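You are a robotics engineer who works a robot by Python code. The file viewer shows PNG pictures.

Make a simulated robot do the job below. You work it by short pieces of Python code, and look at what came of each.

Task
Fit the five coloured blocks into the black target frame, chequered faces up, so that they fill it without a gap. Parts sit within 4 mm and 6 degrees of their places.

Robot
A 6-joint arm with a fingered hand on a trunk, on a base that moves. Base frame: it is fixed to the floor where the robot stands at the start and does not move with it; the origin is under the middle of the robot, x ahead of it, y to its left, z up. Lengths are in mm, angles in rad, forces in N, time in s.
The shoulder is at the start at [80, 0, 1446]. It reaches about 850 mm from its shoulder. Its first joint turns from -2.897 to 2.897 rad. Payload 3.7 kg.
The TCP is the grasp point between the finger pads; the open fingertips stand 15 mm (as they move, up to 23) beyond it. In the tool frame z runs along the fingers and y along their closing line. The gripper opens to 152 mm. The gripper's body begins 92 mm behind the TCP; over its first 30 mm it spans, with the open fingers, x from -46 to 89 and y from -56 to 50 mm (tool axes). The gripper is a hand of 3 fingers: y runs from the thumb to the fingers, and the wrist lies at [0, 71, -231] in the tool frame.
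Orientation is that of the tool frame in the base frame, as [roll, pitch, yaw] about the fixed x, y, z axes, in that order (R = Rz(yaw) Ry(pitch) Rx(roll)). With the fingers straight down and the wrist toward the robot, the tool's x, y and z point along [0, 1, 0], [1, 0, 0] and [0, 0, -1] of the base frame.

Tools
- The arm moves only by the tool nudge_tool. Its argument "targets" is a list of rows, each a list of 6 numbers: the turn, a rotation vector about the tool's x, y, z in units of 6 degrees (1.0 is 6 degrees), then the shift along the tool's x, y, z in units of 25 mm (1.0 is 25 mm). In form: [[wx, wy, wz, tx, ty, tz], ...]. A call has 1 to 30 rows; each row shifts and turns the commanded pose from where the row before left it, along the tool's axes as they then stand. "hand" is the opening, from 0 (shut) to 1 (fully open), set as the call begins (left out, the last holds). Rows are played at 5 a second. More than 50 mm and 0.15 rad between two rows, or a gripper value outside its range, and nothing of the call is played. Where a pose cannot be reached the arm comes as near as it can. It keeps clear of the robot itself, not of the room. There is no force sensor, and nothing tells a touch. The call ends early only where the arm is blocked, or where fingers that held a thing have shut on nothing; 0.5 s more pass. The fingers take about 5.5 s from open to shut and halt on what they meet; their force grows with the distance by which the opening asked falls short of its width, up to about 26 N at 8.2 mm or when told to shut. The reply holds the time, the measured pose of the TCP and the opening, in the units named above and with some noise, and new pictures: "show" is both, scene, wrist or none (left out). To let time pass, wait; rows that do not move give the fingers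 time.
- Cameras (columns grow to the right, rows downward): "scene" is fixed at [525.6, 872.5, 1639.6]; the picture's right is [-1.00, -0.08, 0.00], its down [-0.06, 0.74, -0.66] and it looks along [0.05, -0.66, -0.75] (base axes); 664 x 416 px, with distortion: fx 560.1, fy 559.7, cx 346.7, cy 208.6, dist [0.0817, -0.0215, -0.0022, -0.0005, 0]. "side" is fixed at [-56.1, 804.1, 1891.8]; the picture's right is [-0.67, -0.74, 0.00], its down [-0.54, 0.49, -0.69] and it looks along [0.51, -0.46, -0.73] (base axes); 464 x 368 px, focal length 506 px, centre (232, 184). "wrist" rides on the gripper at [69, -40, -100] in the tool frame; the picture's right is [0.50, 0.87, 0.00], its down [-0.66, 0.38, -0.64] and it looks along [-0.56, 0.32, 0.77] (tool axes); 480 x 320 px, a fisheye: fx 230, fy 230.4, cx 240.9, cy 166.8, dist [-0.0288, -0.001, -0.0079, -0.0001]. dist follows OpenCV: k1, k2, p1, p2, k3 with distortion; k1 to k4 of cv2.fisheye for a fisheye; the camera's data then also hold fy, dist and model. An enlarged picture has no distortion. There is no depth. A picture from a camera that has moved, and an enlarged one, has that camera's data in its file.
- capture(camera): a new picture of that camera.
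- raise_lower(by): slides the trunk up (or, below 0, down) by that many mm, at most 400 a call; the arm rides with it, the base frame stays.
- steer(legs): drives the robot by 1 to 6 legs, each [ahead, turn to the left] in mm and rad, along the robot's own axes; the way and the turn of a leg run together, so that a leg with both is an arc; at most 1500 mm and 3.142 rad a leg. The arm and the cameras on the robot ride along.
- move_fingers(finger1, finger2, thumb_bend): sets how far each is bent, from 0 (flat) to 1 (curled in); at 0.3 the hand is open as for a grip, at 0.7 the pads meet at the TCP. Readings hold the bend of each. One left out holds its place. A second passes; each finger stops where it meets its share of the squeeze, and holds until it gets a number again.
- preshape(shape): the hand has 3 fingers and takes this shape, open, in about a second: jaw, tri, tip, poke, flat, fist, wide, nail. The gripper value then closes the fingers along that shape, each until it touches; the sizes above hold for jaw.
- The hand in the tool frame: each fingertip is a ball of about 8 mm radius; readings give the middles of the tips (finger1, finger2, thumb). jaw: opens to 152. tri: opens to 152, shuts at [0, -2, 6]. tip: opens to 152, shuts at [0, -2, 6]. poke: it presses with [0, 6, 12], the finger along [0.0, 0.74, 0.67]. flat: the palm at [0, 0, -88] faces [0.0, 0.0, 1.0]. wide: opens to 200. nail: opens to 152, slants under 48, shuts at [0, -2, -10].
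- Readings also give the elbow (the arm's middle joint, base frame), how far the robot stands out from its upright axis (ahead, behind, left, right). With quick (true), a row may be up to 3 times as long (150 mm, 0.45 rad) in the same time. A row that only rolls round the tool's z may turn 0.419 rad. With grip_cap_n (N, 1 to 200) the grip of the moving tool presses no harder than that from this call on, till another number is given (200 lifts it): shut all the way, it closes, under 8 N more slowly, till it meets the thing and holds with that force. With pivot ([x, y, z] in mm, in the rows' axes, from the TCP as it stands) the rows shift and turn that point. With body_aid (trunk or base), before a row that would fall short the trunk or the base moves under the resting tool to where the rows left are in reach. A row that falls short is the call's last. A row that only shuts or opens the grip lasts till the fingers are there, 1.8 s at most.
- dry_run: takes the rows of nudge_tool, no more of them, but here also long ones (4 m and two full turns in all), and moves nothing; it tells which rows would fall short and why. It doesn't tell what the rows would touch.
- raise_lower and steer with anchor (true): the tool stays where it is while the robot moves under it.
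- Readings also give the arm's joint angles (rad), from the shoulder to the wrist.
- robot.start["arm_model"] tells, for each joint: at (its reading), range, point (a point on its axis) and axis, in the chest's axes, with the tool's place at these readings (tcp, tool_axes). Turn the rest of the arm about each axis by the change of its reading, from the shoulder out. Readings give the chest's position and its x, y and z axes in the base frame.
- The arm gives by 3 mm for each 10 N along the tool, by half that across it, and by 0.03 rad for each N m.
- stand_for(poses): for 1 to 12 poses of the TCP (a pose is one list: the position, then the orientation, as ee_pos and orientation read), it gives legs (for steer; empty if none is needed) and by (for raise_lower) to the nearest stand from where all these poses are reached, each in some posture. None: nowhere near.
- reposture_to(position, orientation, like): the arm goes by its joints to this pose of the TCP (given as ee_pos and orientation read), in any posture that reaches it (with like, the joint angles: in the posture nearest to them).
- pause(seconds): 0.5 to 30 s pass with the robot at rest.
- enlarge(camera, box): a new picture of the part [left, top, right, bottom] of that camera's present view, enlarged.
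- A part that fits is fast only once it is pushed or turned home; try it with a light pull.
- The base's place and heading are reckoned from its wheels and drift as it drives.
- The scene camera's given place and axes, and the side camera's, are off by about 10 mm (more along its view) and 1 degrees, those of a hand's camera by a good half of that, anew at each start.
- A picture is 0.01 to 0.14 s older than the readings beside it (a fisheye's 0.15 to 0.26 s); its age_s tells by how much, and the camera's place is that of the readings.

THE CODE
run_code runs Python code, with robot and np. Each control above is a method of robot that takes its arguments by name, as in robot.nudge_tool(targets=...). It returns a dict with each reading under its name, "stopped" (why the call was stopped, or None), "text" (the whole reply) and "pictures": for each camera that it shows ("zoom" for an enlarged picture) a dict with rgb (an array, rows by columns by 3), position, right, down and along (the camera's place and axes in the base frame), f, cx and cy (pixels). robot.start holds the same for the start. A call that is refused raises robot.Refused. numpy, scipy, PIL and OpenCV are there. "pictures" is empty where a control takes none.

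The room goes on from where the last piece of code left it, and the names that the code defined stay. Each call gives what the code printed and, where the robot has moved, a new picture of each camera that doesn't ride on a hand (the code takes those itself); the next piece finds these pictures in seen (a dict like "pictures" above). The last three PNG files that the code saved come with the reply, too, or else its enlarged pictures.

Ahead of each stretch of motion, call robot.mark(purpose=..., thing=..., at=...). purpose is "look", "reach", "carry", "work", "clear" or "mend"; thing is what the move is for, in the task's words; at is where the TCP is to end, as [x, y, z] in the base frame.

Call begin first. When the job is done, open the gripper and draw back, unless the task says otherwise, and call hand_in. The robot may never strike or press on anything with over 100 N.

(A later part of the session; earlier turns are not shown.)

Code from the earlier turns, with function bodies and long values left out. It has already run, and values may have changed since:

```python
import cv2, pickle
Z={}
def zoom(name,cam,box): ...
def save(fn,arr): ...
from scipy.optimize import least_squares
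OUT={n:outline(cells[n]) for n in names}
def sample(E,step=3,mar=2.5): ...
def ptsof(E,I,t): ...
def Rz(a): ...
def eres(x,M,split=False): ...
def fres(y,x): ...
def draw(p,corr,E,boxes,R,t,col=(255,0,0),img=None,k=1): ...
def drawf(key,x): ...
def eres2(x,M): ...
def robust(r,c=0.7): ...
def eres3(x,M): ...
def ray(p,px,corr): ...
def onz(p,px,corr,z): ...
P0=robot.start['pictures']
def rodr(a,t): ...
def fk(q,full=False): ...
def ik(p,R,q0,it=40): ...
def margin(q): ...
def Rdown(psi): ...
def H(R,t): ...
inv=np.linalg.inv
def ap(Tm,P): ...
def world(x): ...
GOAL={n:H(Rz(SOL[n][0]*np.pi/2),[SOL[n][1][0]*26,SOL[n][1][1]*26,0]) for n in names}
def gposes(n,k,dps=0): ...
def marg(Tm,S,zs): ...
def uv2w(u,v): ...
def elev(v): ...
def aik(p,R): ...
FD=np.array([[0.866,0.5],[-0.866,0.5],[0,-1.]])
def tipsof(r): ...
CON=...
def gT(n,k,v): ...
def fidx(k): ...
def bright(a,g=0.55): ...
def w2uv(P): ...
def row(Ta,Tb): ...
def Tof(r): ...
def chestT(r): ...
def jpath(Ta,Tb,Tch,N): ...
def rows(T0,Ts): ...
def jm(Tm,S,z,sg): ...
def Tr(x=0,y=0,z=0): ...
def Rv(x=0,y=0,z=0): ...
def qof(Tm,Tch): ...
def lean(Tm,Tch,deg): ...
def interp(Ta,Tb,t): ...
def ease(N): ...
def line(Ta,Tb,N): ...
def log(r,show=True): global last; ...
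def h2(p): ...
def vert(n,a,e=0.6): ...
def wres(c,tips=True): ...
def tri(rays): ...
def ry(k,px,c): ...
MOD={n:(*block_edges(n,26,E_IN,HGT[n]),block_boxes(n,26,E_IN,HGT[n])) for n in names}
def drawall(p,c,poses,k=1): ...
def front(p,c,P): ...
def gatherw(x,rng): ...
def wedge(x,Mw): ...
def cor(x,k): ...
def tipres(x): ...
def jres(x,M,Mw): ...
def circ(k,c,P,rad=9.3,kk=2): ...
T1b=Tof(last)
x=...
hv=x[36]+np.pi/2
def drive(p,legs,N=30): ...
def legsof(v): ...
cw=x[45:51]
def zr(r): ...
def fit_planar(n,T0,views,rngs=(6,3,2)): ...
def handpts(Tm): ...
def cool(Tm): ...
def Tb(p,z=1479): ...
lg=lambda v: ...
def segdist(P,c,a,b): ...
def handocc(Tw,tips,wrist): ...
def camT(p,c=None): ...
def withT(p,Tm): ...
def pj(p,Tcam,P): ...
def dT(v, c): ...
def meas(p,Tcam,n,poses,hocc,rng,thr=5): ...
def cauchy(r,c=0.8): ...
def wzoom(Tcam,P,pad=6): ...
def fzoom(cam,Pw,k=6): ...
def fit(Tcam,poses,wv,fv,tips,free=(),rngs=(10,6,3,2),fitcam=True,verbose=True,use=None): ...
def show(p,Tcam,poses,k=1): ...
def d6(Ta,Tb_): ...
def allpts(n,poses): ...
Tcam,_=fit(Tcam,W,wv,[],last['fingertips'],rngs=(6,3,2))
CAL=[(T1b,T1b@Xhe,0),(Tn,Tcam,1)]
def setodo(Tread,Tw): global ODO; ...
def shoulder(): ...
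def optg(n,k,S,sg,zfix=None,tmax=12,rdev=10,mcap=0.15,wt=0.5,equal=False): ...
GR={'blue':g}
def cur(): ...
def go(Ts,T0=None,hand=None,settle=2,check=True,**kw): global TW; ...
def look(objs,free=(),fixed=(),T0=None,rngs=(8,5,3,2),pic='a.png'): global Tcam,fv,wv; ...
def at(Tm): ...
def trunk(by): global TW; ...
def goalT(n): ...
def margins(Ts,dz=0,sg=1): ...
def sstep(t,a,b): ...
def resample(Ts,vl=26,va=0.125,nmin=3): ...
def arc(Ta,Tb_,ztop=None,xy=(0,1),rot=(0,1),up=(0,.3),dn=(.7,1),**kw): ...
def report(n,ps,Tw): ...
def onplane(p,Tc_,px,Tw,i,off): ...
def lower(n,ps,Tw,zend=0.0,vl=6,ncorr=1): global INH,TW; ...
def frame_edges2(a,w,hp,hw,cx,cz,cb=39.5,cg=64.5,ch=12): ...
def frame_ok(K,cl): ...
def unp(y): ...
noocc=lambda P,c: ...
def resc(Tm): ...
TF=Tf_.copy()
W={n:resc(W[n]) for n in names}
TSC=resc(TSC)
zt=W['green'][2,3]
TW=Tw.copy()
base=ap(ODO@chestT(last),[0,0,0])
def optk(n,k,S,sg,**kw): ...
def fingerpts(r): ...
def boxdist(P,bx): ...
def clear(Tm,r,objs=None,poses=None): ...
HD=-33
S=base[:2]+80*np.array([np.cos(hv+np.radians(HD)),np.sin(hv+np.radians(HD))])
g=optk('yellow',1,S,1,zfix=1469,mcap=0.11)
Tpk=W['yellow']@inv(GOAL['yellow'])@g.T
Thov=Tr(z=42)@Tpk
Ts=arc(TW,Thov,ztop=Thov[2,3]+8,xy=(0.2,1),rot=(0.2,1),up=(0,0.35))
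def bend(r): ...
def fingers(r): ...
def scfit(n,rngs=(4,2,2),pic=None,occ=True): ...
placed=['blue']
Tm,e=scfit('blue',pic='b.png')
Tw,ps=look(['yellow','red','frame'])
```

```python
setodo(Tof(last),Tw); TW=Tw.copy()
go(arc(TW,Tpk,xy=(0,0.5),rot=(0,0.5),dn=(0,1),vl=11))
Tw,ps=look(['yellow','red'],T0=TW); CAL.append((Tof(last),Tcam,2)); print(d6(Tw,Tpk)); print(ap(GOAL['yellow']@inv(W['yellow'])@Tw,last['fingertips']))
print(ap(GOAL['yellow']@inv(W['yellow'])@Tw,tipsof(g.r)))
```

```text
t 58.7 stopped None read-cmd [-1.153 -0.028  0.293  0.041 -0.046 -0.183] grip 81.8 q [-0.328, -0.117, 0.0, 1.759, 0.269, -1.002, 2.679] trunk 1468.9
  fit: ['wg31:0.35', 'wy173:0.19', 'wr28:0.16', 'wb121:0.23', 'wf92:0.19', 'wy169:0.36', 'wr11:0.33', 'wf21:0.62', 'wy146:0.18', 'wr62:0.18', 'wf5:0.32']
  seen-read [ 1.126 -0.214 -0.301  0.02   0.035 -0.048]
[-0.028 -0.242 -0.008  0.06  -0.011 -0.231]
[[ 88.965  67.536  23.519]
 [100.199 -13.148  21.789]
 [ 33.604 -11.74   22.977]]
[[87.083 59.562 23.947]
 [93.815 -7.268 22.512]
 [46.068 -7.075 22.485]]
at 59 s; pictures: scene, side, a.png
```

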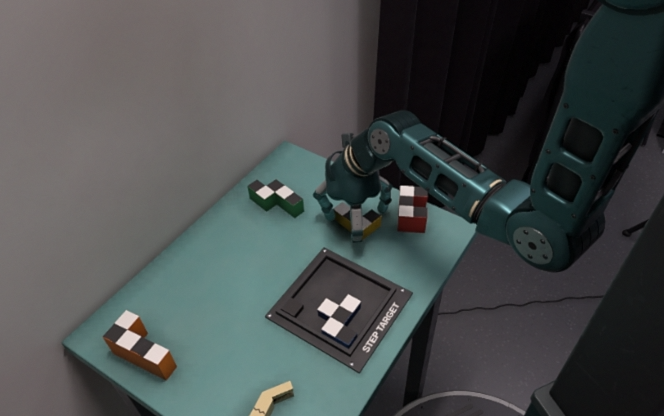

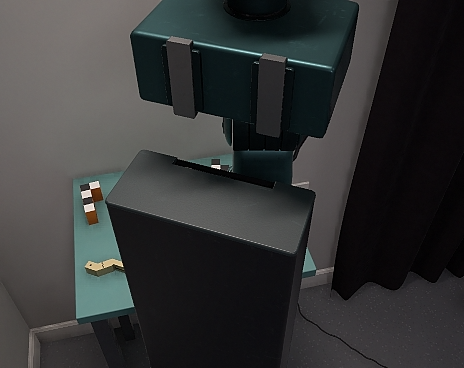

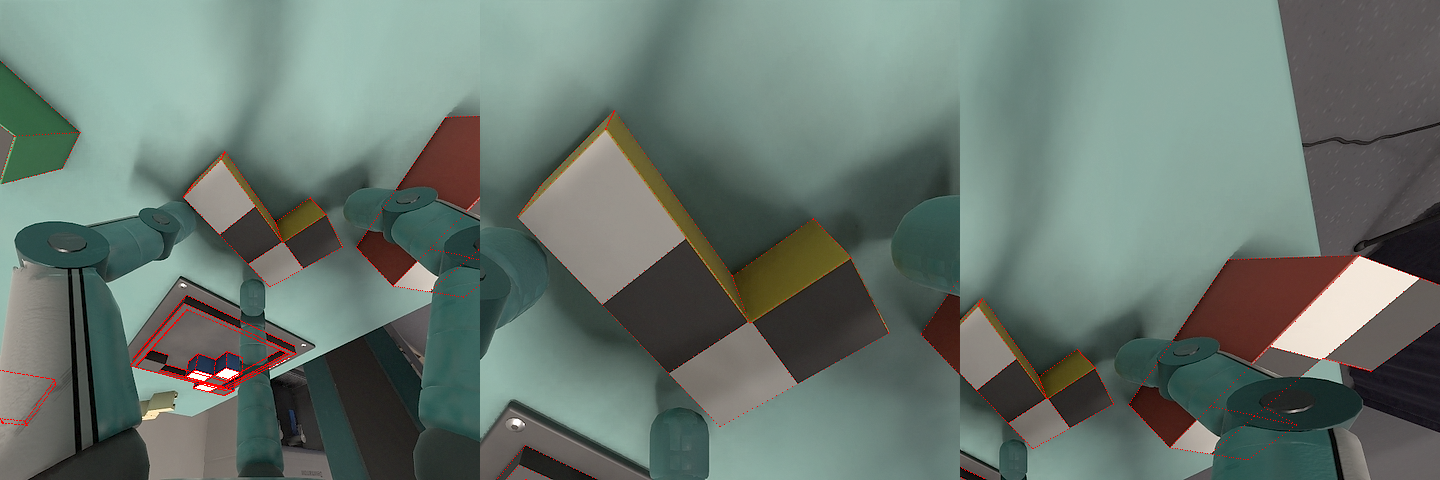

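```python
fingers(g.r-[5.5,2.5,2]); log(robot.pause(seconds=0.5),False)
Tw,ps=look(['yellow','red','frame'],free=('yellow',),fixed=('scene',),T0=TW); print('block moved',d6(ps['yellow'],W['yellow'])); print(ap(GOAL['yellow']@inv(ps['yellow'])@Tw,last['fingertips']))
```

```text
t 60.0 None asked [49.502 17.379 32.596] r [52.071 18.9   32.706] z [6.5 6.5 5.9] [0.47, 0.64, 0.57]
  fit: ['wg46:0.41', 'wy142:0.16', 'wr26:0.16', 'wb116:0.11', 'wf80:0.21', 'wy145:0.25', 'wr9:0.46', 'wf20:0.56', 'wy122:0.18', 'wr71:0.32', 'wf4:0.30', 'wy23:0.28', 'wb111:0.30', 'wf86:0.42', 'fy50:0.39']
  seen-read [ 1.273 -0.273 -0.722 -0.089 -0.09  -0.017]
block moved [ 2.765 -0.596  0.147 -0.239 -0.124 -2.234]
[[86.734 57.551 22.756]
 [94.633 -5.631 21.732]
 [50.054 -6.439 21.908]]
at 60 s; pictures: scene, side, a.png, b.png
```

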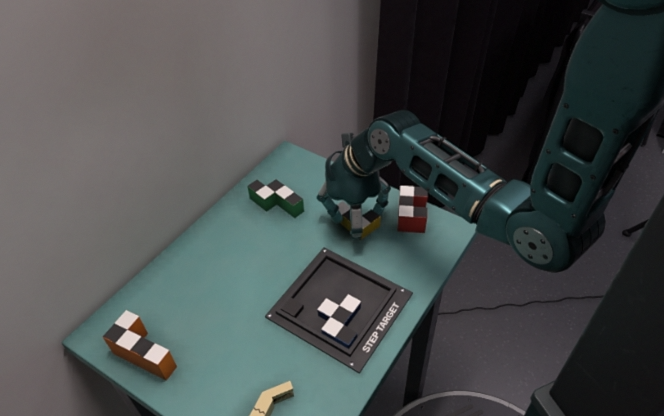

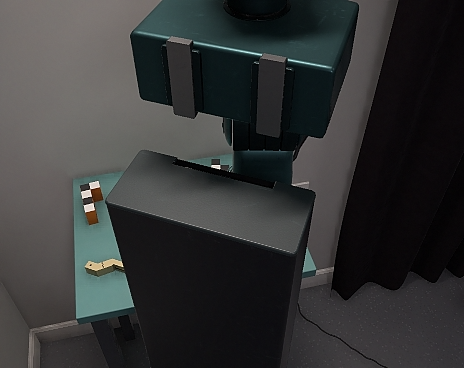

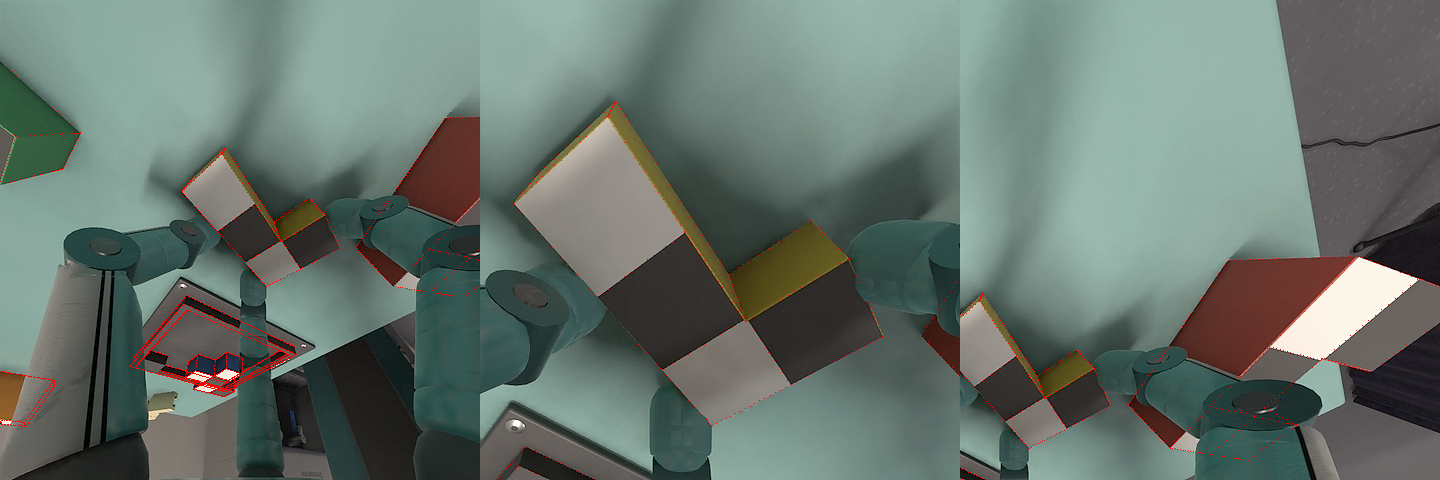

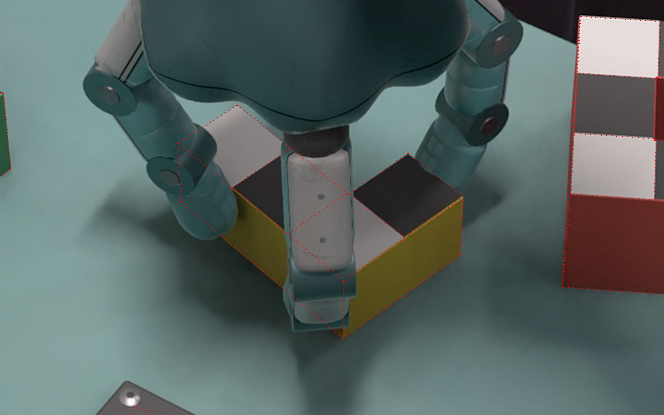

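```python
INH=inv(Tw)@ps['yellow']; TW=Tw.copy(); setodo(Tof(last),Tw)
def rnow(): t=np.array(last['fingertips']); return np.hypot(t[:,0],t[:,1])
def heldclear(n,Tm):
    I,tt=sample(MOD[n][0],2,0.0); P=ap(Tm@INH,ptsof(MOD[n][0],I,tt)); o={}
    for m_ in W:
        if m_!=n:
            d=boxdist(ap(inv(W[m_]),P),MOD[m_][2]).min()
            if d<25: o[m_]=round(float(d),1)
    return o,round(float(P[:,2].min()-zt),1)
Tg=TF@Tr(5,-5,14)@GOAL['yellow']@inv(INH)
Ts=arc(TW,Tg,ztop=TW[2,3]+31,xy=(0.12,0.9),rot=(0.2,0.9),up=(0,0.3),dn=(0.75,1)); mg=margins(Ts); print(len(Ts),mg.min(0))
ok=True
for Tm in Ts:
    h=heldclear('yellow',Tm); c=clear(Tm,rnow(),[m for m in W if m!='yellow']); print(h,c)
    ok&=min(list(h[0].values())+[99])>3 and min([min(v) for v in c.values()]+[99])>5
assert ok and mg[:,:3].min()>0.03
robot.mark(purpose='carry',thing='yellow block',at=at(goalT('yellow')@inv(INH)))
go(Ts); W['yellow']=cur()@INH
Tw,ps=look(['yellow','blue','frame'],free=('yellow',),fixed=('scene',)); CAL.append((Tof(last),Tcam,2)); report('yellow',ps,Tw)
```

```text
20 [ 0.096  0.286  1.727 -0.256]
({}, 9.4) {}
({}, 21.4) {}
({}, 30.0) {}
({}, 31.2) {}
({}, 31.2) {}
({}, 31.2) {}
({'frame': 22.5}, 31.2) {}
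({'frame': 16.5}, 31.2) {}
({'frame': 16.4}, 31.2) {}
({'frame': 16.3}, 31.2) {}
({'frame': 16.3}, 31.2) {}
({'blue': 21.6, 'frame': 16.3}, 31.2) {}
({'blue': 7.9, 'frame': 16.3}, 31.2) {}
({'blue': 6.4, 'frame': 16.3}, 31.2) {'blue': [64.4, 45.1, 19.6]}
({'blue': 6.3, 'frame': 16.3}, 31.2) {}
({'blue': 6.3, 'frame': 16.4}, 31.2) {}
({'blue': 6.0, 'frame': 16.2}, 31.0) {}
({'blue': 4.5, 'frame': 14.5}, 29.4) {}
({'blue': 3.5, 'frame': 11.5}, 26.5) {}
({'blue': 5.1, 'frame': 4.0}, 18.9) {'blue': [13.7, 36.3, 27.3], 'frame': [39.7, 17.3, 17.5]}
t 64.9 stopped None read-cmd [-0.222  0.619 -1.266  0.208  0.136  0.   ] grip 59.0 q [-0.595, -0.239, 0.0, 1.946, 0.682, -1.906, 1.346] trunk 1468.9
  fit: ['wy151:0.21', 'wr28:0.04', 'wb158:0.18', 'wf72:0.11', 'wy142:0.27', 'wb93:0.32', 'wf10:0.59', 'wy135:0.26', 'wb144:0.28', 'wf10:0.53', 'wy152:0.20', 'wr28:0.05', 'wb158:0.18', 'wf131:0.12', 'fy58:0.55']
  seen-read [-1.084  1.241  3.229  0.123  0.14   0.196]
yellow err mean [ 4.238 -7.344 15.494] min [ 4.076 -7.615 14.949] max [ 4.399 -7.128 16.155] rot [-0.516 -0.734  0.359]
  in-hand change [-0.164  0.444 -0.231 -0.772 -0.46  -0.179]
at 65 s; pictures: scene, side, a.png, b.png
```

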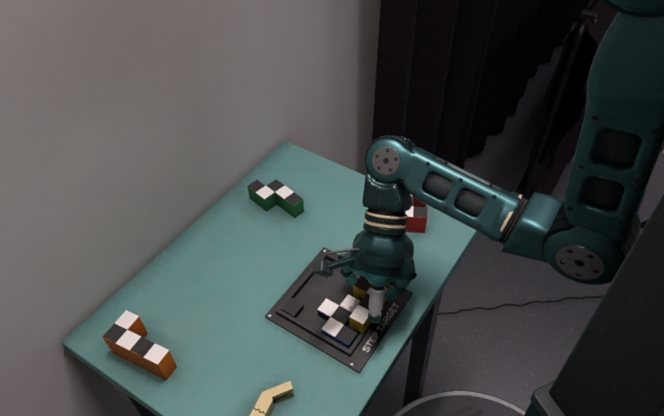

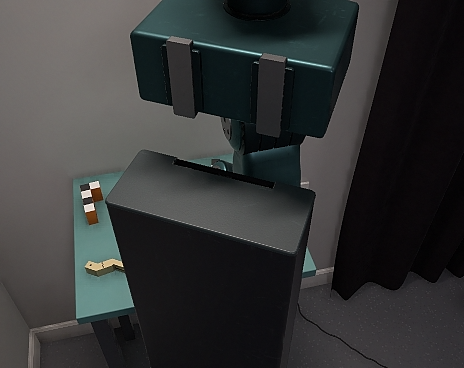

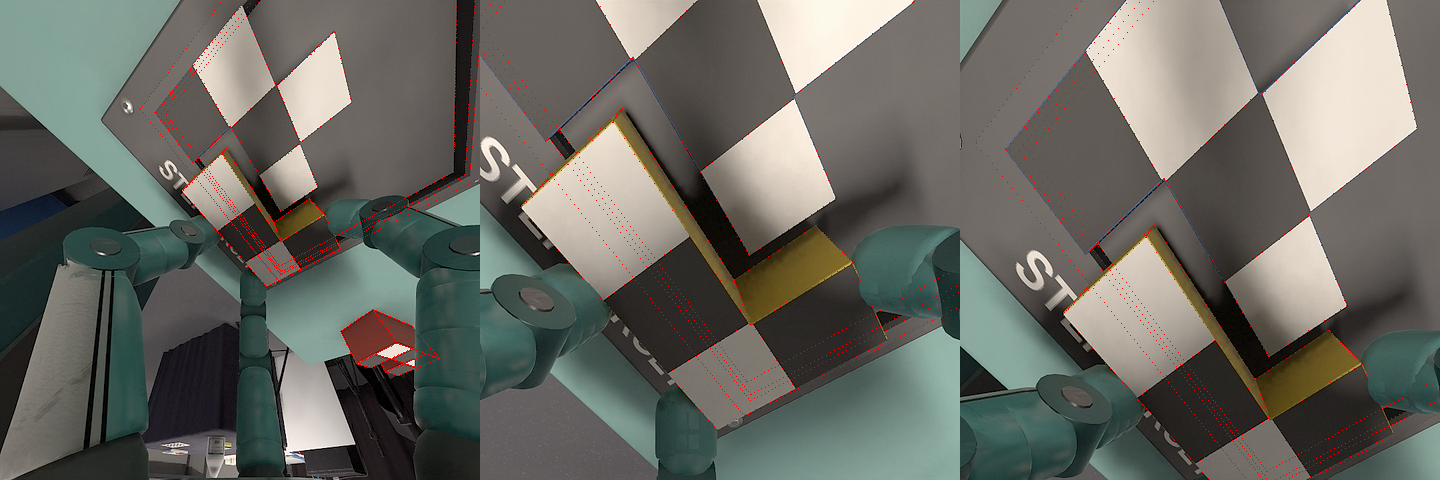

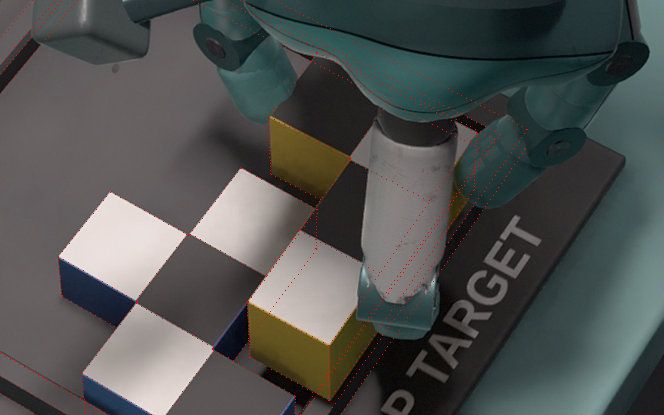

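```python
def to(n,x_,y_,z_,N=3,yaw=0,settle=2):
    global TW,INH
    INH=inv(Tw)@ps[n]; TW=Tw.copy(); setodo(Tof(last),Tw)
    c=ap(GOAL[n],MOD[n][0].reshape(-1,3).mean(0)); Bn=TF@Tr(x_,y_,z_)@Tr(*c)@Rv(z=yaw)@Tr(*-c)@GOAL[n]
    go(line(TW,Bn@inv(INH),N),settle=settle); W[n]=Bn
def check(n,others):
    global Tw,ps
    Tw,ps=look([n]+others,free=(n,),fixed=('scene',),T0=TW); CAL.append((Tof(last),Tcam,2)); report(n,ps,Tw); W[n]=ps[n]
def placed_report():
    for m_ in placed:
        Tm,e=scfit(m_)
        if e and e[0]>40: W[m_]=Tm
        L=inv(TF)@Tm; V=np.array([vert(m_,np.r_[v,0]) for v in OUT[m_][0]]); er=(ap(L,V)-ap(GOAL[m_],V))[:,:2]; print('  ',m_,e,er.mean(0),er.min(0),er.max(0),d6(L,GOAL[m_])[5].round(2))
to('yellow',0,0.2,11.5)
check('yellow',['blue','frame']); placed_report()
```

```text
t 66.0 stopped None read-cmd [ 0.245 -0.533  1.91  -0.072 -0.183  0.484] grip 59.0 q [-0.6, -0.223, 0.0, 1.913, 0.695, -1.883, 1.335] trunk 1468.9
  fit: ['wy118:0.26', 'wr27:0.22', 'wb146:0.27', 'wf123:0.14', 'wy120:0.35', 'wb91:0.28', 'wf42:0.27', 'wy111:0.39', 'wb144:0.29', 'wf30:0.16', 'wg3:0.56', 'wy118:0.28', 'wr27:0.28', 'wb133:0.28', 'wf167:0.22', 'fy39:1.04']
  seen-read [-0.401  0.528 -2.852  0.252  0.081 -0.279]
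yellow err mean [ 0.096  0.049 10.565] min [-0.013 -0.133 10.404] max [ 0.203  0.192 10.696] rot [ 0.037 -0.194  0.242]
  in-hand change [-0.036  0.206 -0.196 -0.38  -0.129 -0.048]
   blue (132, 0.12) [-0.277 -0.52 ] [-0.321 -0.564] [-0.238 -0.481] -0.06
at 66 s; pictures: scene, side, a.png, b.png
```

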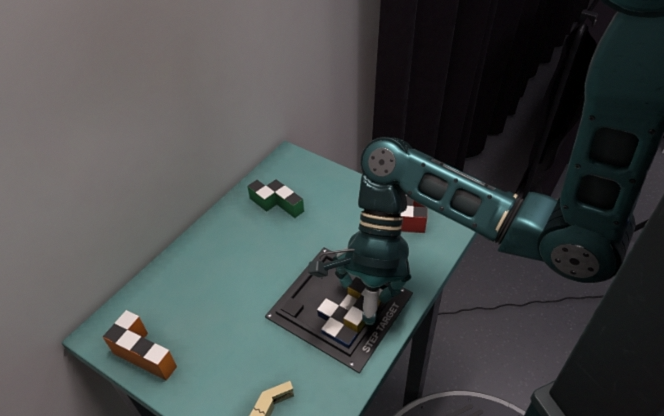

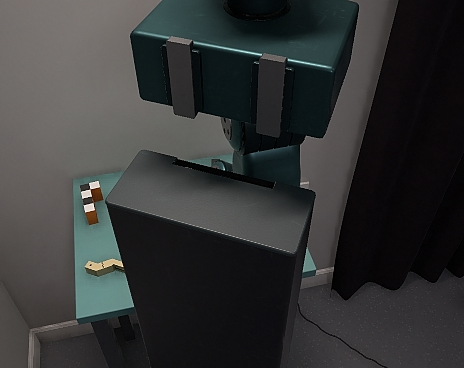

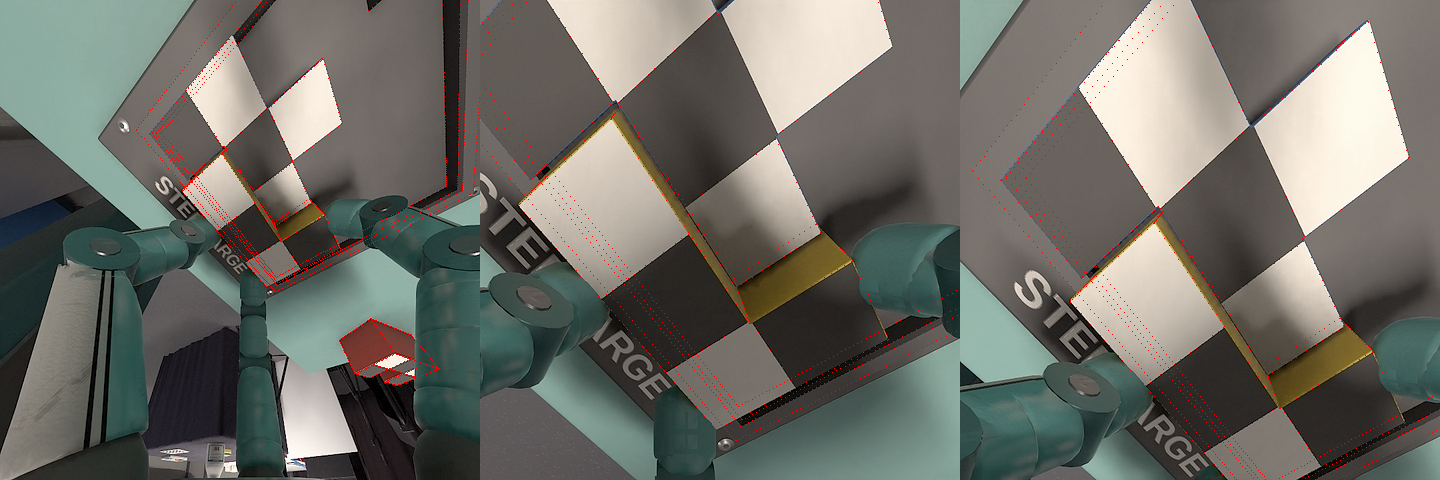

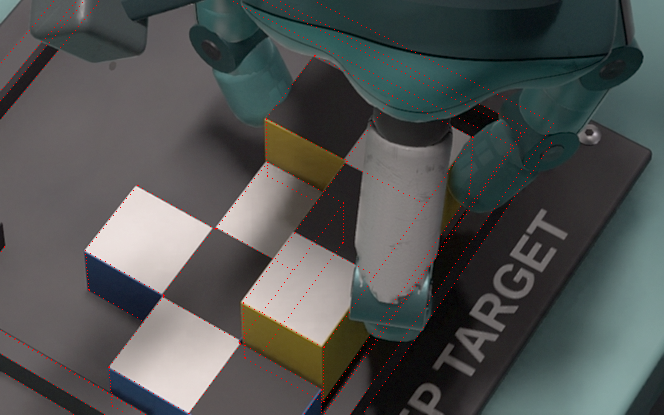

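```python
to('yellow',0,0.0,0.0,N=4,yaw=0.1,settle=0); log(robot.pause(seconds=0.5),False)
check('yellow',['blue','frame']); placed_report()
```

```text
t 67.1 stopped None read-cmd [-1.482 -1.161  0.889 -0.389 -0.081 -0.487] grip 59.0 q [-0.593, -0.225, 0.0, 1.874, 0.688, -1.85, 1.311] trunk 1468.9
  fit: ['wy110:0.26', 'wr19:0.32', 'wb148:0.20', 'wf81:0.16', 'wy110:0.46', 'wb97:0.34', 'wf58:0.15', 'wy106:0.41', 'wb153:0.31', 'wf54:0.11', 'wy111:0.24', 'wr19:0.37', 'wb146:0.20', 'wf200:0.19', 'fy26:0.35']
  seen-read [ 0.573  0.188 -0.667  0.227 -0.084  0.179]
yellow err mean [ 1.546 -0.064  0.432] min [ 1.427 -0.223  0.013] max [1.665 0.138 0.783] rot [ 0.202 -0.44  -0.268]
  in-hand change [-0.16   0.103 -0.164 -0.284 -0.163  0.05 ]
   blue (136, 0.11) [-0.273 -0.118] [-0.291 -0.135] [-0.258 -0.102] -0.02
at 68 s; pictures: scene, side, a.png, b.png
```

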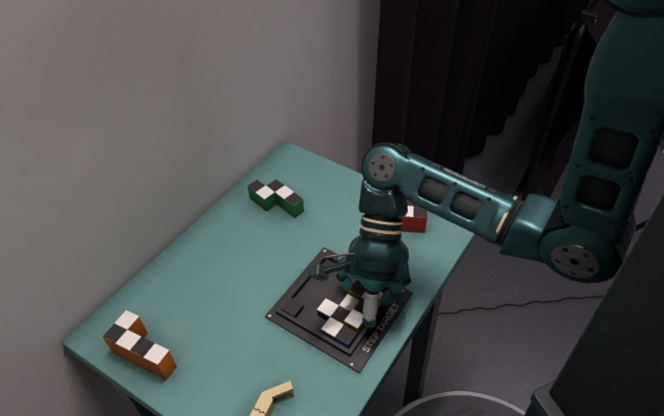

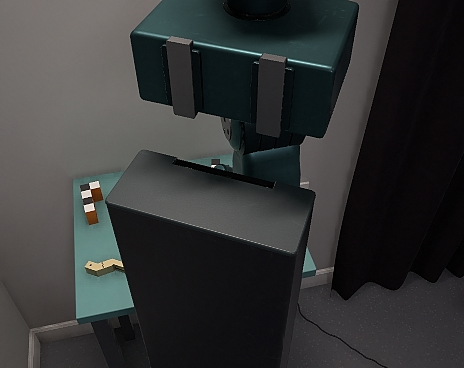

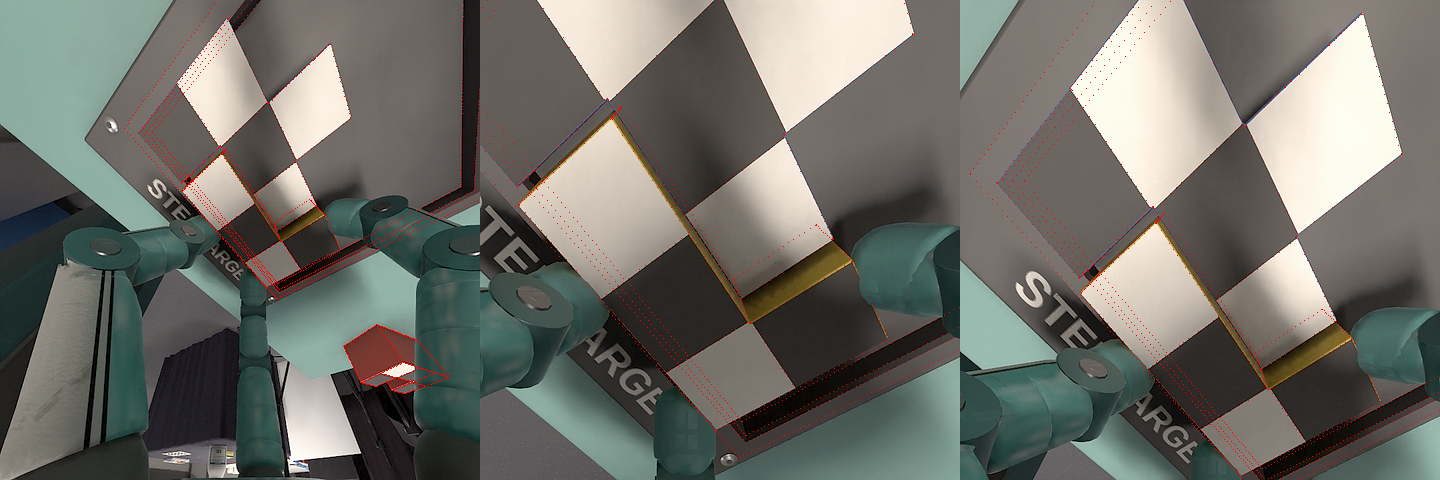

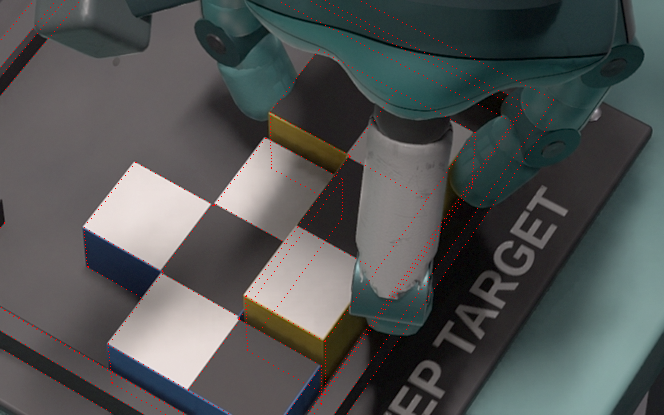

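```python
to('yellow',-0.5,-0.1,0.2,N=2,yaw=0,settle=0); log(robot.pause(seconds=0.5),False)
check('yellow',['blue','frame']); placed_report()
```

```text
t 68.3 stopped None read-cmd [ 1.591  0.812 -1.157 -0.349  0.307  0.318] grip 59.1 q [-0.599, -0.22, 0.0, 1.868, 0.693, -1.852, 1.311] trunk 1468.9
  fit: ['wy95:0.19', 'wr18:0.23', 'wb117:0.23', 'wf78:0.17', 'wy96:0.30', 'wb70:0.22', 'wf70:0.22', 'wy94:0.22', 'wb122:0.25', 'wf46:0.08', 'wy95:0.22', 'wr18:0.31', 'wb117:0.24', 'wf167:0.28', 'fy34:0.31']
  seen-read [-0.887 -0.466  1.017  0.306 -0.163 -0.212]
yellow err mean [-1.154  0.118  0.104] min [-1.181  0.082  0.015] max [-1.127  0.164  0.214] rot [-0.023  0.133 -0.061]
  in-hand change [-0.106 -0.182  0.06   0.125  0.173  0.17 ]
   blue (129, 0.12) [-0.607 -0.189] [-0.628 -0.21 ] [-0.583 -0.165] 0.03
at 69 s; pictures: scene, side, a.png, b.png
```

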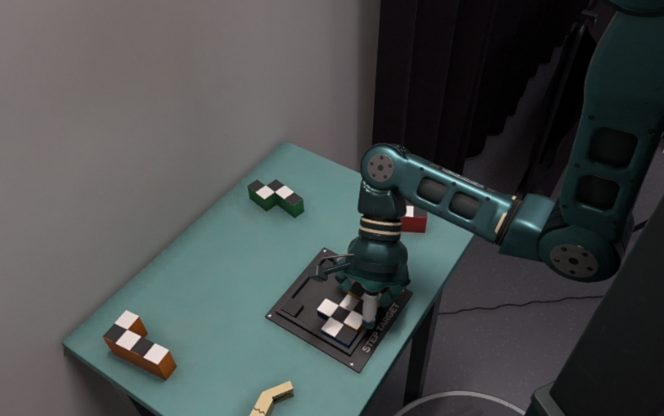

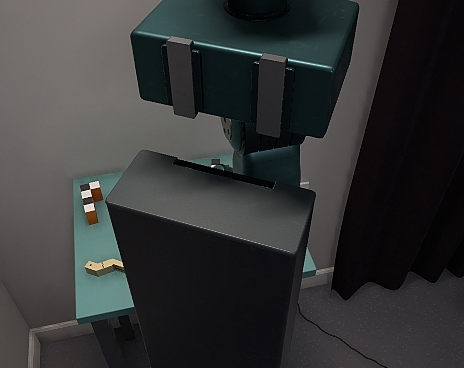

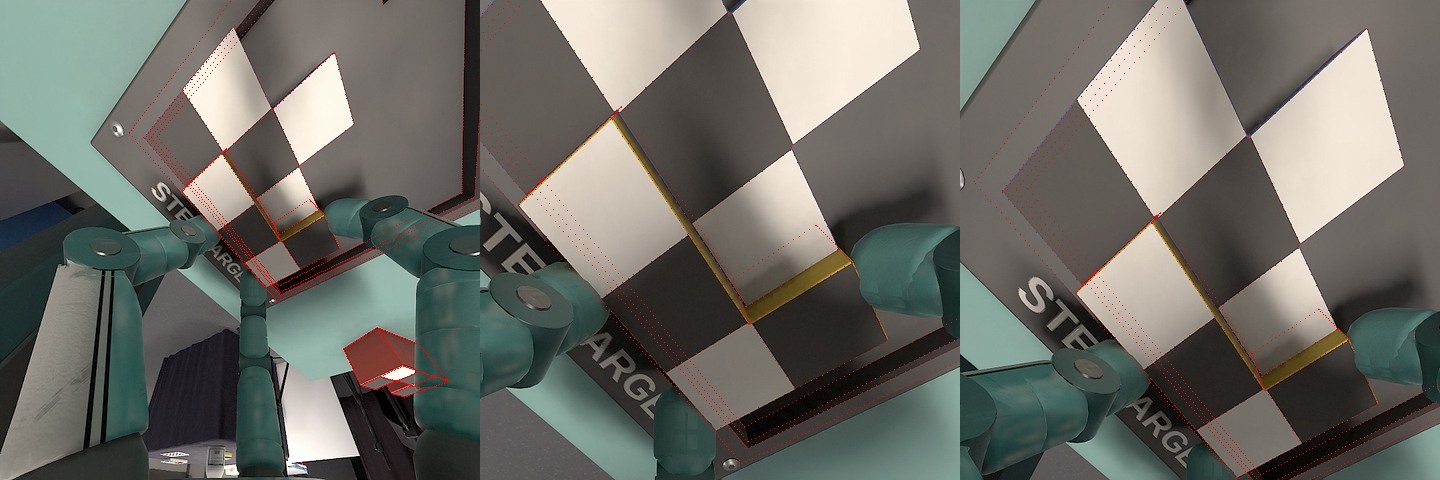

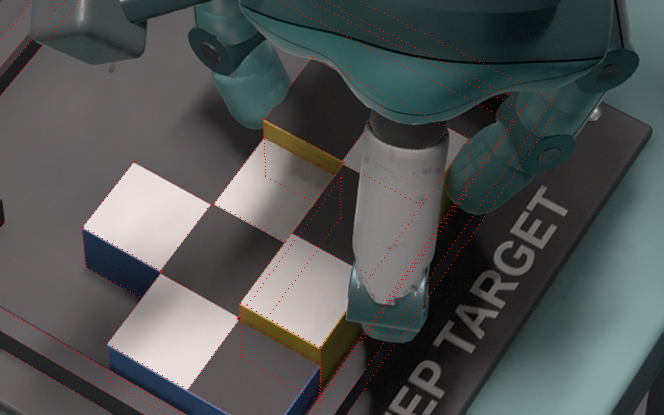

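```python
robot.mark(purpose='clear',thing='yellow block',at=at(Tr(z=35)@Tw))
TW=Tw.copy(); setodo(Tof(last),Tw)
fingers([61,33,45]); placed.append('yellow'); placed_report()
Tm,e=scfit('green'); print(e,d6(Tm,W['green']))
CON['green']=[(0,70.6,(62,66),(31,32)),(0,137.4,(20,40),(27,32)),(0,137.4,(70,73),(27,32))]
g=optk('green',0,shoulder(),1,zfix=last['chest position'][2],mcap=0.15); GR['green']=g
Tpk=W['green']@inv(GOAL['green'])@g.T
print(clear(Tpk,g.r+[9,11,7])); print(clear(TF@g.T,g.r,['blue','yellow','frame']),clear(TF@g.T,g.r+[9,11,7],['blue','yellow','frame']))
Thov=Tr(z=28)@Tpk
Ts=arc(TW,Thov,ztop=Thov[2,3]+6,xy=(0.2,1),rot=(0.2,1),up=(0,0.35)); print(len(Ts),margins(Ts).min(0))
for Tm in Ts: print(w2uv(Tm[:3,3]),round(Tm[2,3]-zt),clear(Tm,rnow()))
```

```text
t 69.8 None asked [61 33 45] r [62.576 35.071 47.303] z [5.5 6.1 6.2] [0.41, 0.56, 0.5]
   blue (128, 0.11) [-0.607 -0.191] [-0.623 -0.207] [-0.59  -0.174] 0.02
   yellow (34, 0.22) [-0.521  0.271] [-1.023 -0.561] [-0.025  0.931] 1.11
(203, 0.17) [-0.121 -0.055  0.     0.     0.     0.04 ]
green 0 m 0.15 tilt 2.8 skew -4.4 trunk 1469 r(f1,f2,th) [18.572 24.225 56.483] contact fingers [2, 1, 0] True
   [ 70.6    62.     31.    137.4    35.873  30.218 137.4    73.     32.   ]
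   [0.65  1.601 0.15  1.074 0.599 1.556 0.221 1.053 0.323 1.456 1.827 0.286 0.225 1.371 2.102 0.291]
{'green': [4.4, 3.7, 5.9]}
{'blue': [56.4, 52.4, 6.4], 'yellow': [32.3, 26.1, 3.8], 'frame': [13.0, 11.2, 55.2]} {'blue': [63.9, 57.0, 6.7], 'yellow': [40.6, 30.8, 8.9], 'frame': [14.0, 11.4, 50.8]}
17 [ 0.045  1.483  0.335 -0.219]
[[ 14.227 -58.948]] 43 {'yellow': [8.5, 7.4, 4.9], 'blue': [14.6, 43.2, 11.9], 'frame': [41.5, 13.0, 14.2]}
[[ 14.227 -58.948]] 56 {'yellow': [15.9, 13.8, 13.2]}
[[ 18.838 -49.245]] 68 {}
[[ 27.264 -31.515]] 71 {}
[[ 36.905 -11.231]] 71 {}
[[47.367 10.784]] 71 {}
[[58.417 34.033]] 71 {}
[[69.818 58.024]] 71 {}
[[81.338 82.262]] 71 {}
[[ 92.739 106.253]] 71 {}
[[103.789 129.503]] 71 {}
[[114.25  151.516]] 71 {}
[[123.884 171.787]] 70 {}
[[132.453 189.816]] 69 {'green': [25.9, 19.6, 34.9]}
[[139.721 205.109]] 67 {'green': [30.2, 16.7, 21.2]}
[[145.458 217.18 ]] 66 {'green': [37.4, 16.4, 15.2]}
[[149.434 225.547]] 65 {'green': [43.5, 16.2, 14.0]}
at 70 s; pictures: scene, side, 240_zoom.png, 241_zoom.png, 242_zoom.png
```

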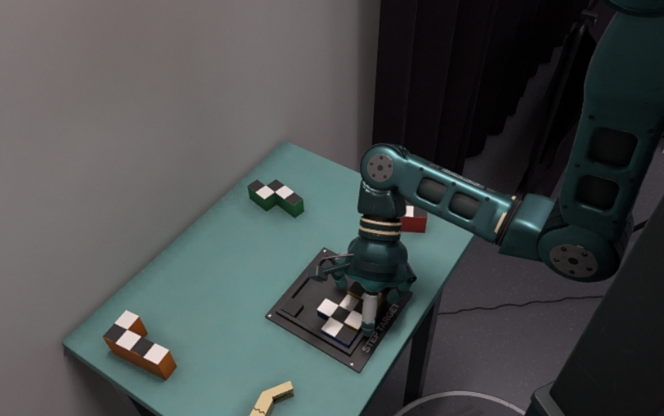

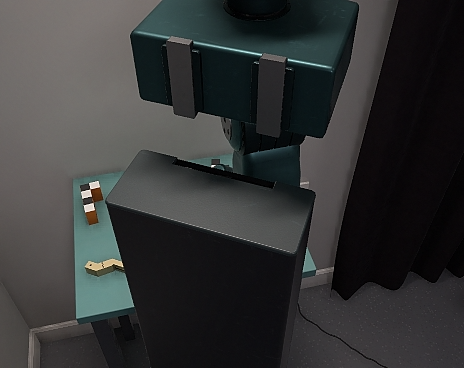

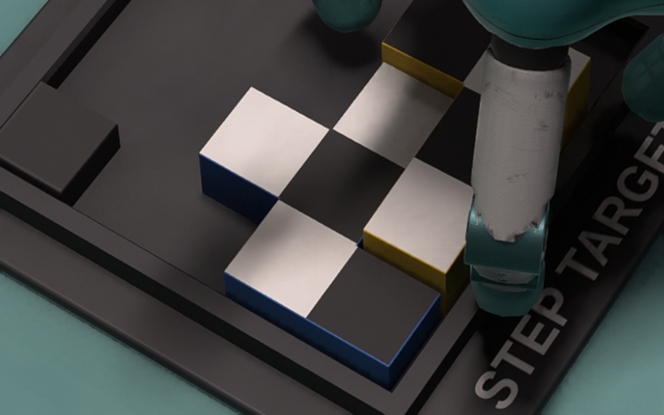

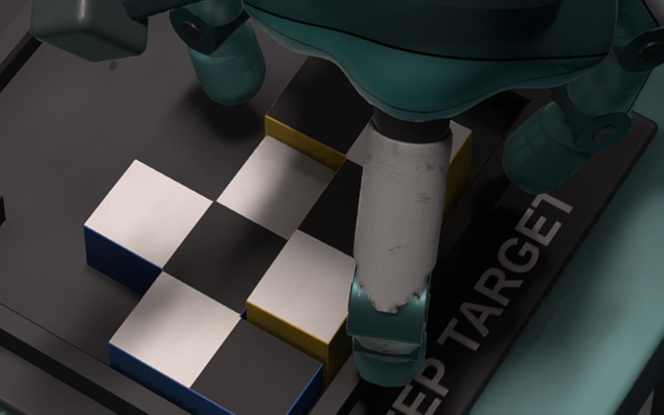

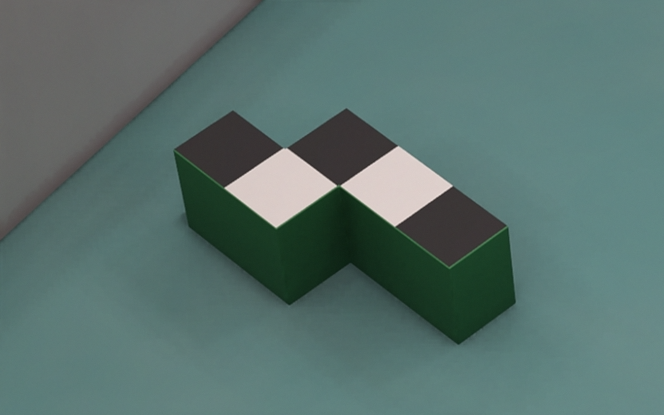

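```python
for px in((717-666,275),(857-666,254)):
    X,e=tri([ry('wr_t1',h2((523,605)),cw),ry('sd_tips',px,x[6:12])]); print(w2uv(X),X[2],e)
print(w2uv(onz(P0['side'],[(36,341),(70,336),(160,325),(240,313),(325,287)],x[6:12],0)))
for Tm in(Tpk,Thov): print(w2uv(ap(Tm,[[75,-43,-108],[0,71,-231]])))
Z['t']=None
for k,px in(('sc_h1c',(366,196)),('sd_h1c',(118,141))): print(k)
X,e=tri([ry('sc_h1c',(364,197),x[:6]),ry('sd_h1c',(118,141),x[6:12])]); print(ap(inv(T1b),X),e)
zoom('t','side',[255,140,335,300]); save('a.png',cv2.resize(bright(Z['t']['rgb'],0.7),None,fx=2,fy=2))
```

```text
[[294.644 146.406]] 880.0225860695059 [9.62, 9.62]
[[451.104 328.918]] 660.7115991726133 [0.2, 0.2]
[[-623.445  335.399]
 [-490.724  325.932]
 [-131.431  290.194]
 [ 200.084  267.451]
 [ 588.559  304.038]]
[[126.412 304.341]
 [214.057 195.895]]
[[126.412 304.341]
 [214.057 195.895]]
sc_h1c
sd_h1c
[  77.169  -44.574 -119.842] [0.32, 0.32]
at 70 s; pictures: a.png
```

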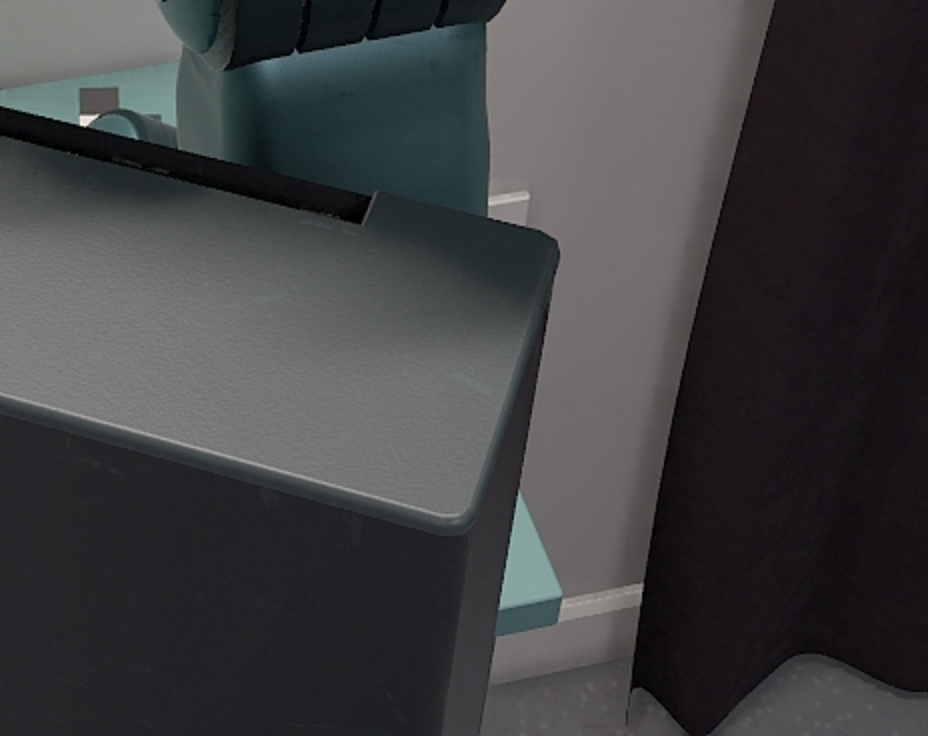

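```python
robot.mark(purpose='reach',thing='green block',at=at(Tpk))
go(Ts,settle=0); fingers(g.r+[9,11,6]); log(robot.pause(seconds=0.5),False)
placed_report()
Tw,ps=look(['green','frame']); CAL.append((Tof(last),Tcam,2)); print(d6(Tw,Thov))
```

```text
t 73.7 stopped None read-cmd [-1.718 -0.856  0.392  0.085  0.105 -0.191] grip 78.9 q [-0.309, 0.576, 0.0, 0.918, 0.698, -1.471, 1.497] trunk 1468.9
t 74.6 None asked [27.572 35.225 62.483] r [30.133 36.43  62.9  ] z [5.9 5.7 5.7] [0.58, 0.55, 0.42]
   blue (136, 0.11) [-0.602 -0.195] [-0.617 -0.21 ] [-0.585 -0.178] 0.02
   yellow (116, 0.35) [-0.519  0.331] [-1.131 -0.68 ] [0.086 1.135] 1.35
  fit: ['wg201:0.17', 'wr45:0.14', 'wg198:0.15']
  seen-read [ 3.566  0.577 -0.468  0.103  0.035  0.264]
[1.951 0.02  0.224 0.148 0.1   0.073]
at 75 s; pictures: scene, side, a.png
```

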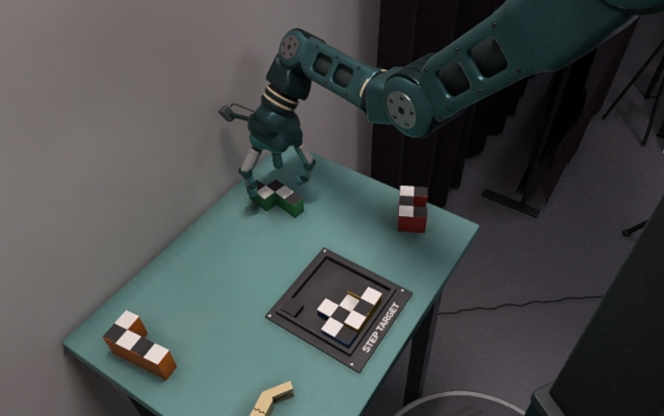

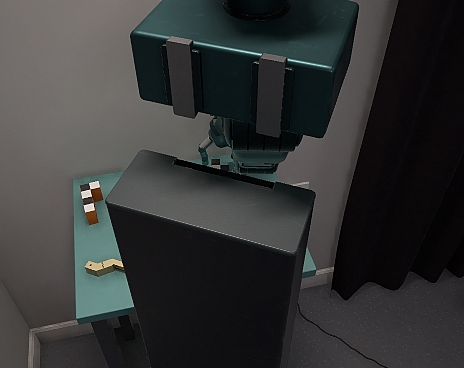

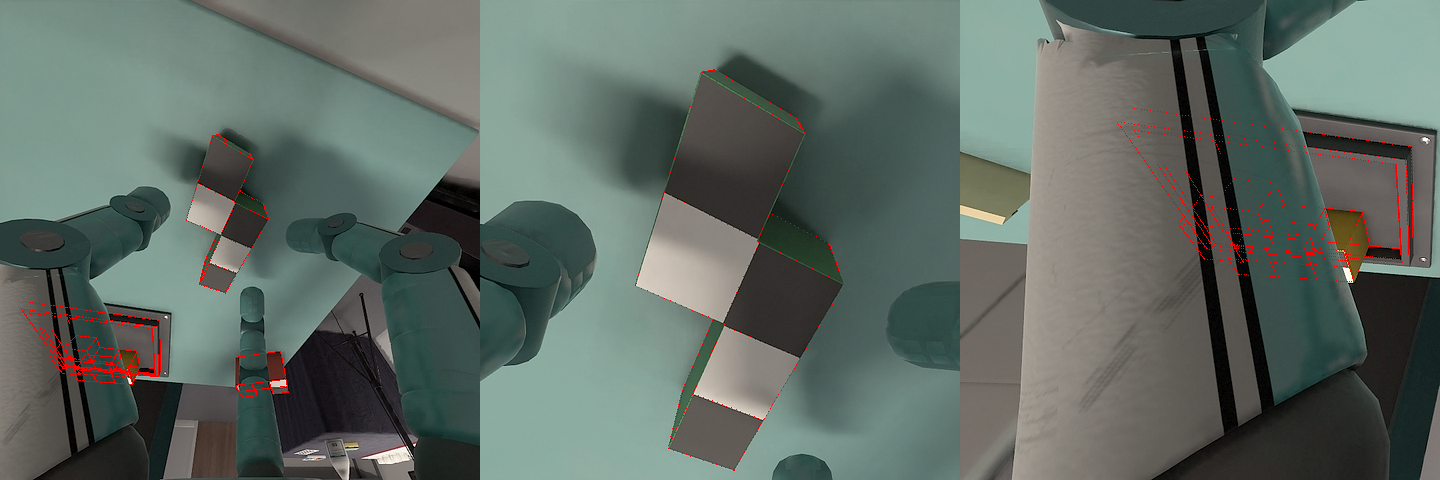

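```python
Tm,e=scfit('yellow',pic='b.png')
setodo(Tof(last),Tw); TW=Tw.copy()
go(arc(TW,Tpk,xy=(0,0.5),rot=(0,0.5),dn=(0,1),vl=10),settle=0); log(robot.pause(seconds=0.5),False)
Tw,ps=look(['green'],T0=TW); CAL.append((Tof(last),Tcam,2)); print(d6(Tw,Tpk))
print(ap(GOAL['green']@inv(W['green'])@Tw,tipsof(g.r)))
```

```text
t 76.3 stopped None read-cmd [-0.346  0.63  -0.276  0.045  0.064  0.073] grip 67.1 q [-0.305, 0.606, 0.0, 0.75, 0.712, -1.368, 1.403] trunk 1468.9
  fit: ['wg198:0.16', 'wr39:0.17', 'wg196:0.16']
  seen-read [-0.575 -0.655 -0.037  0.067  0.022  0.013]
[-0.621  0.075 -0.213  0.113  0.086  0.086]
[[137.711  72.477  31.744]
 [137.766  35.346  30.051]
 [ 70.927  61.375  30.808]]
at 77 s; pictures: scene, side, b.png, a.png
```

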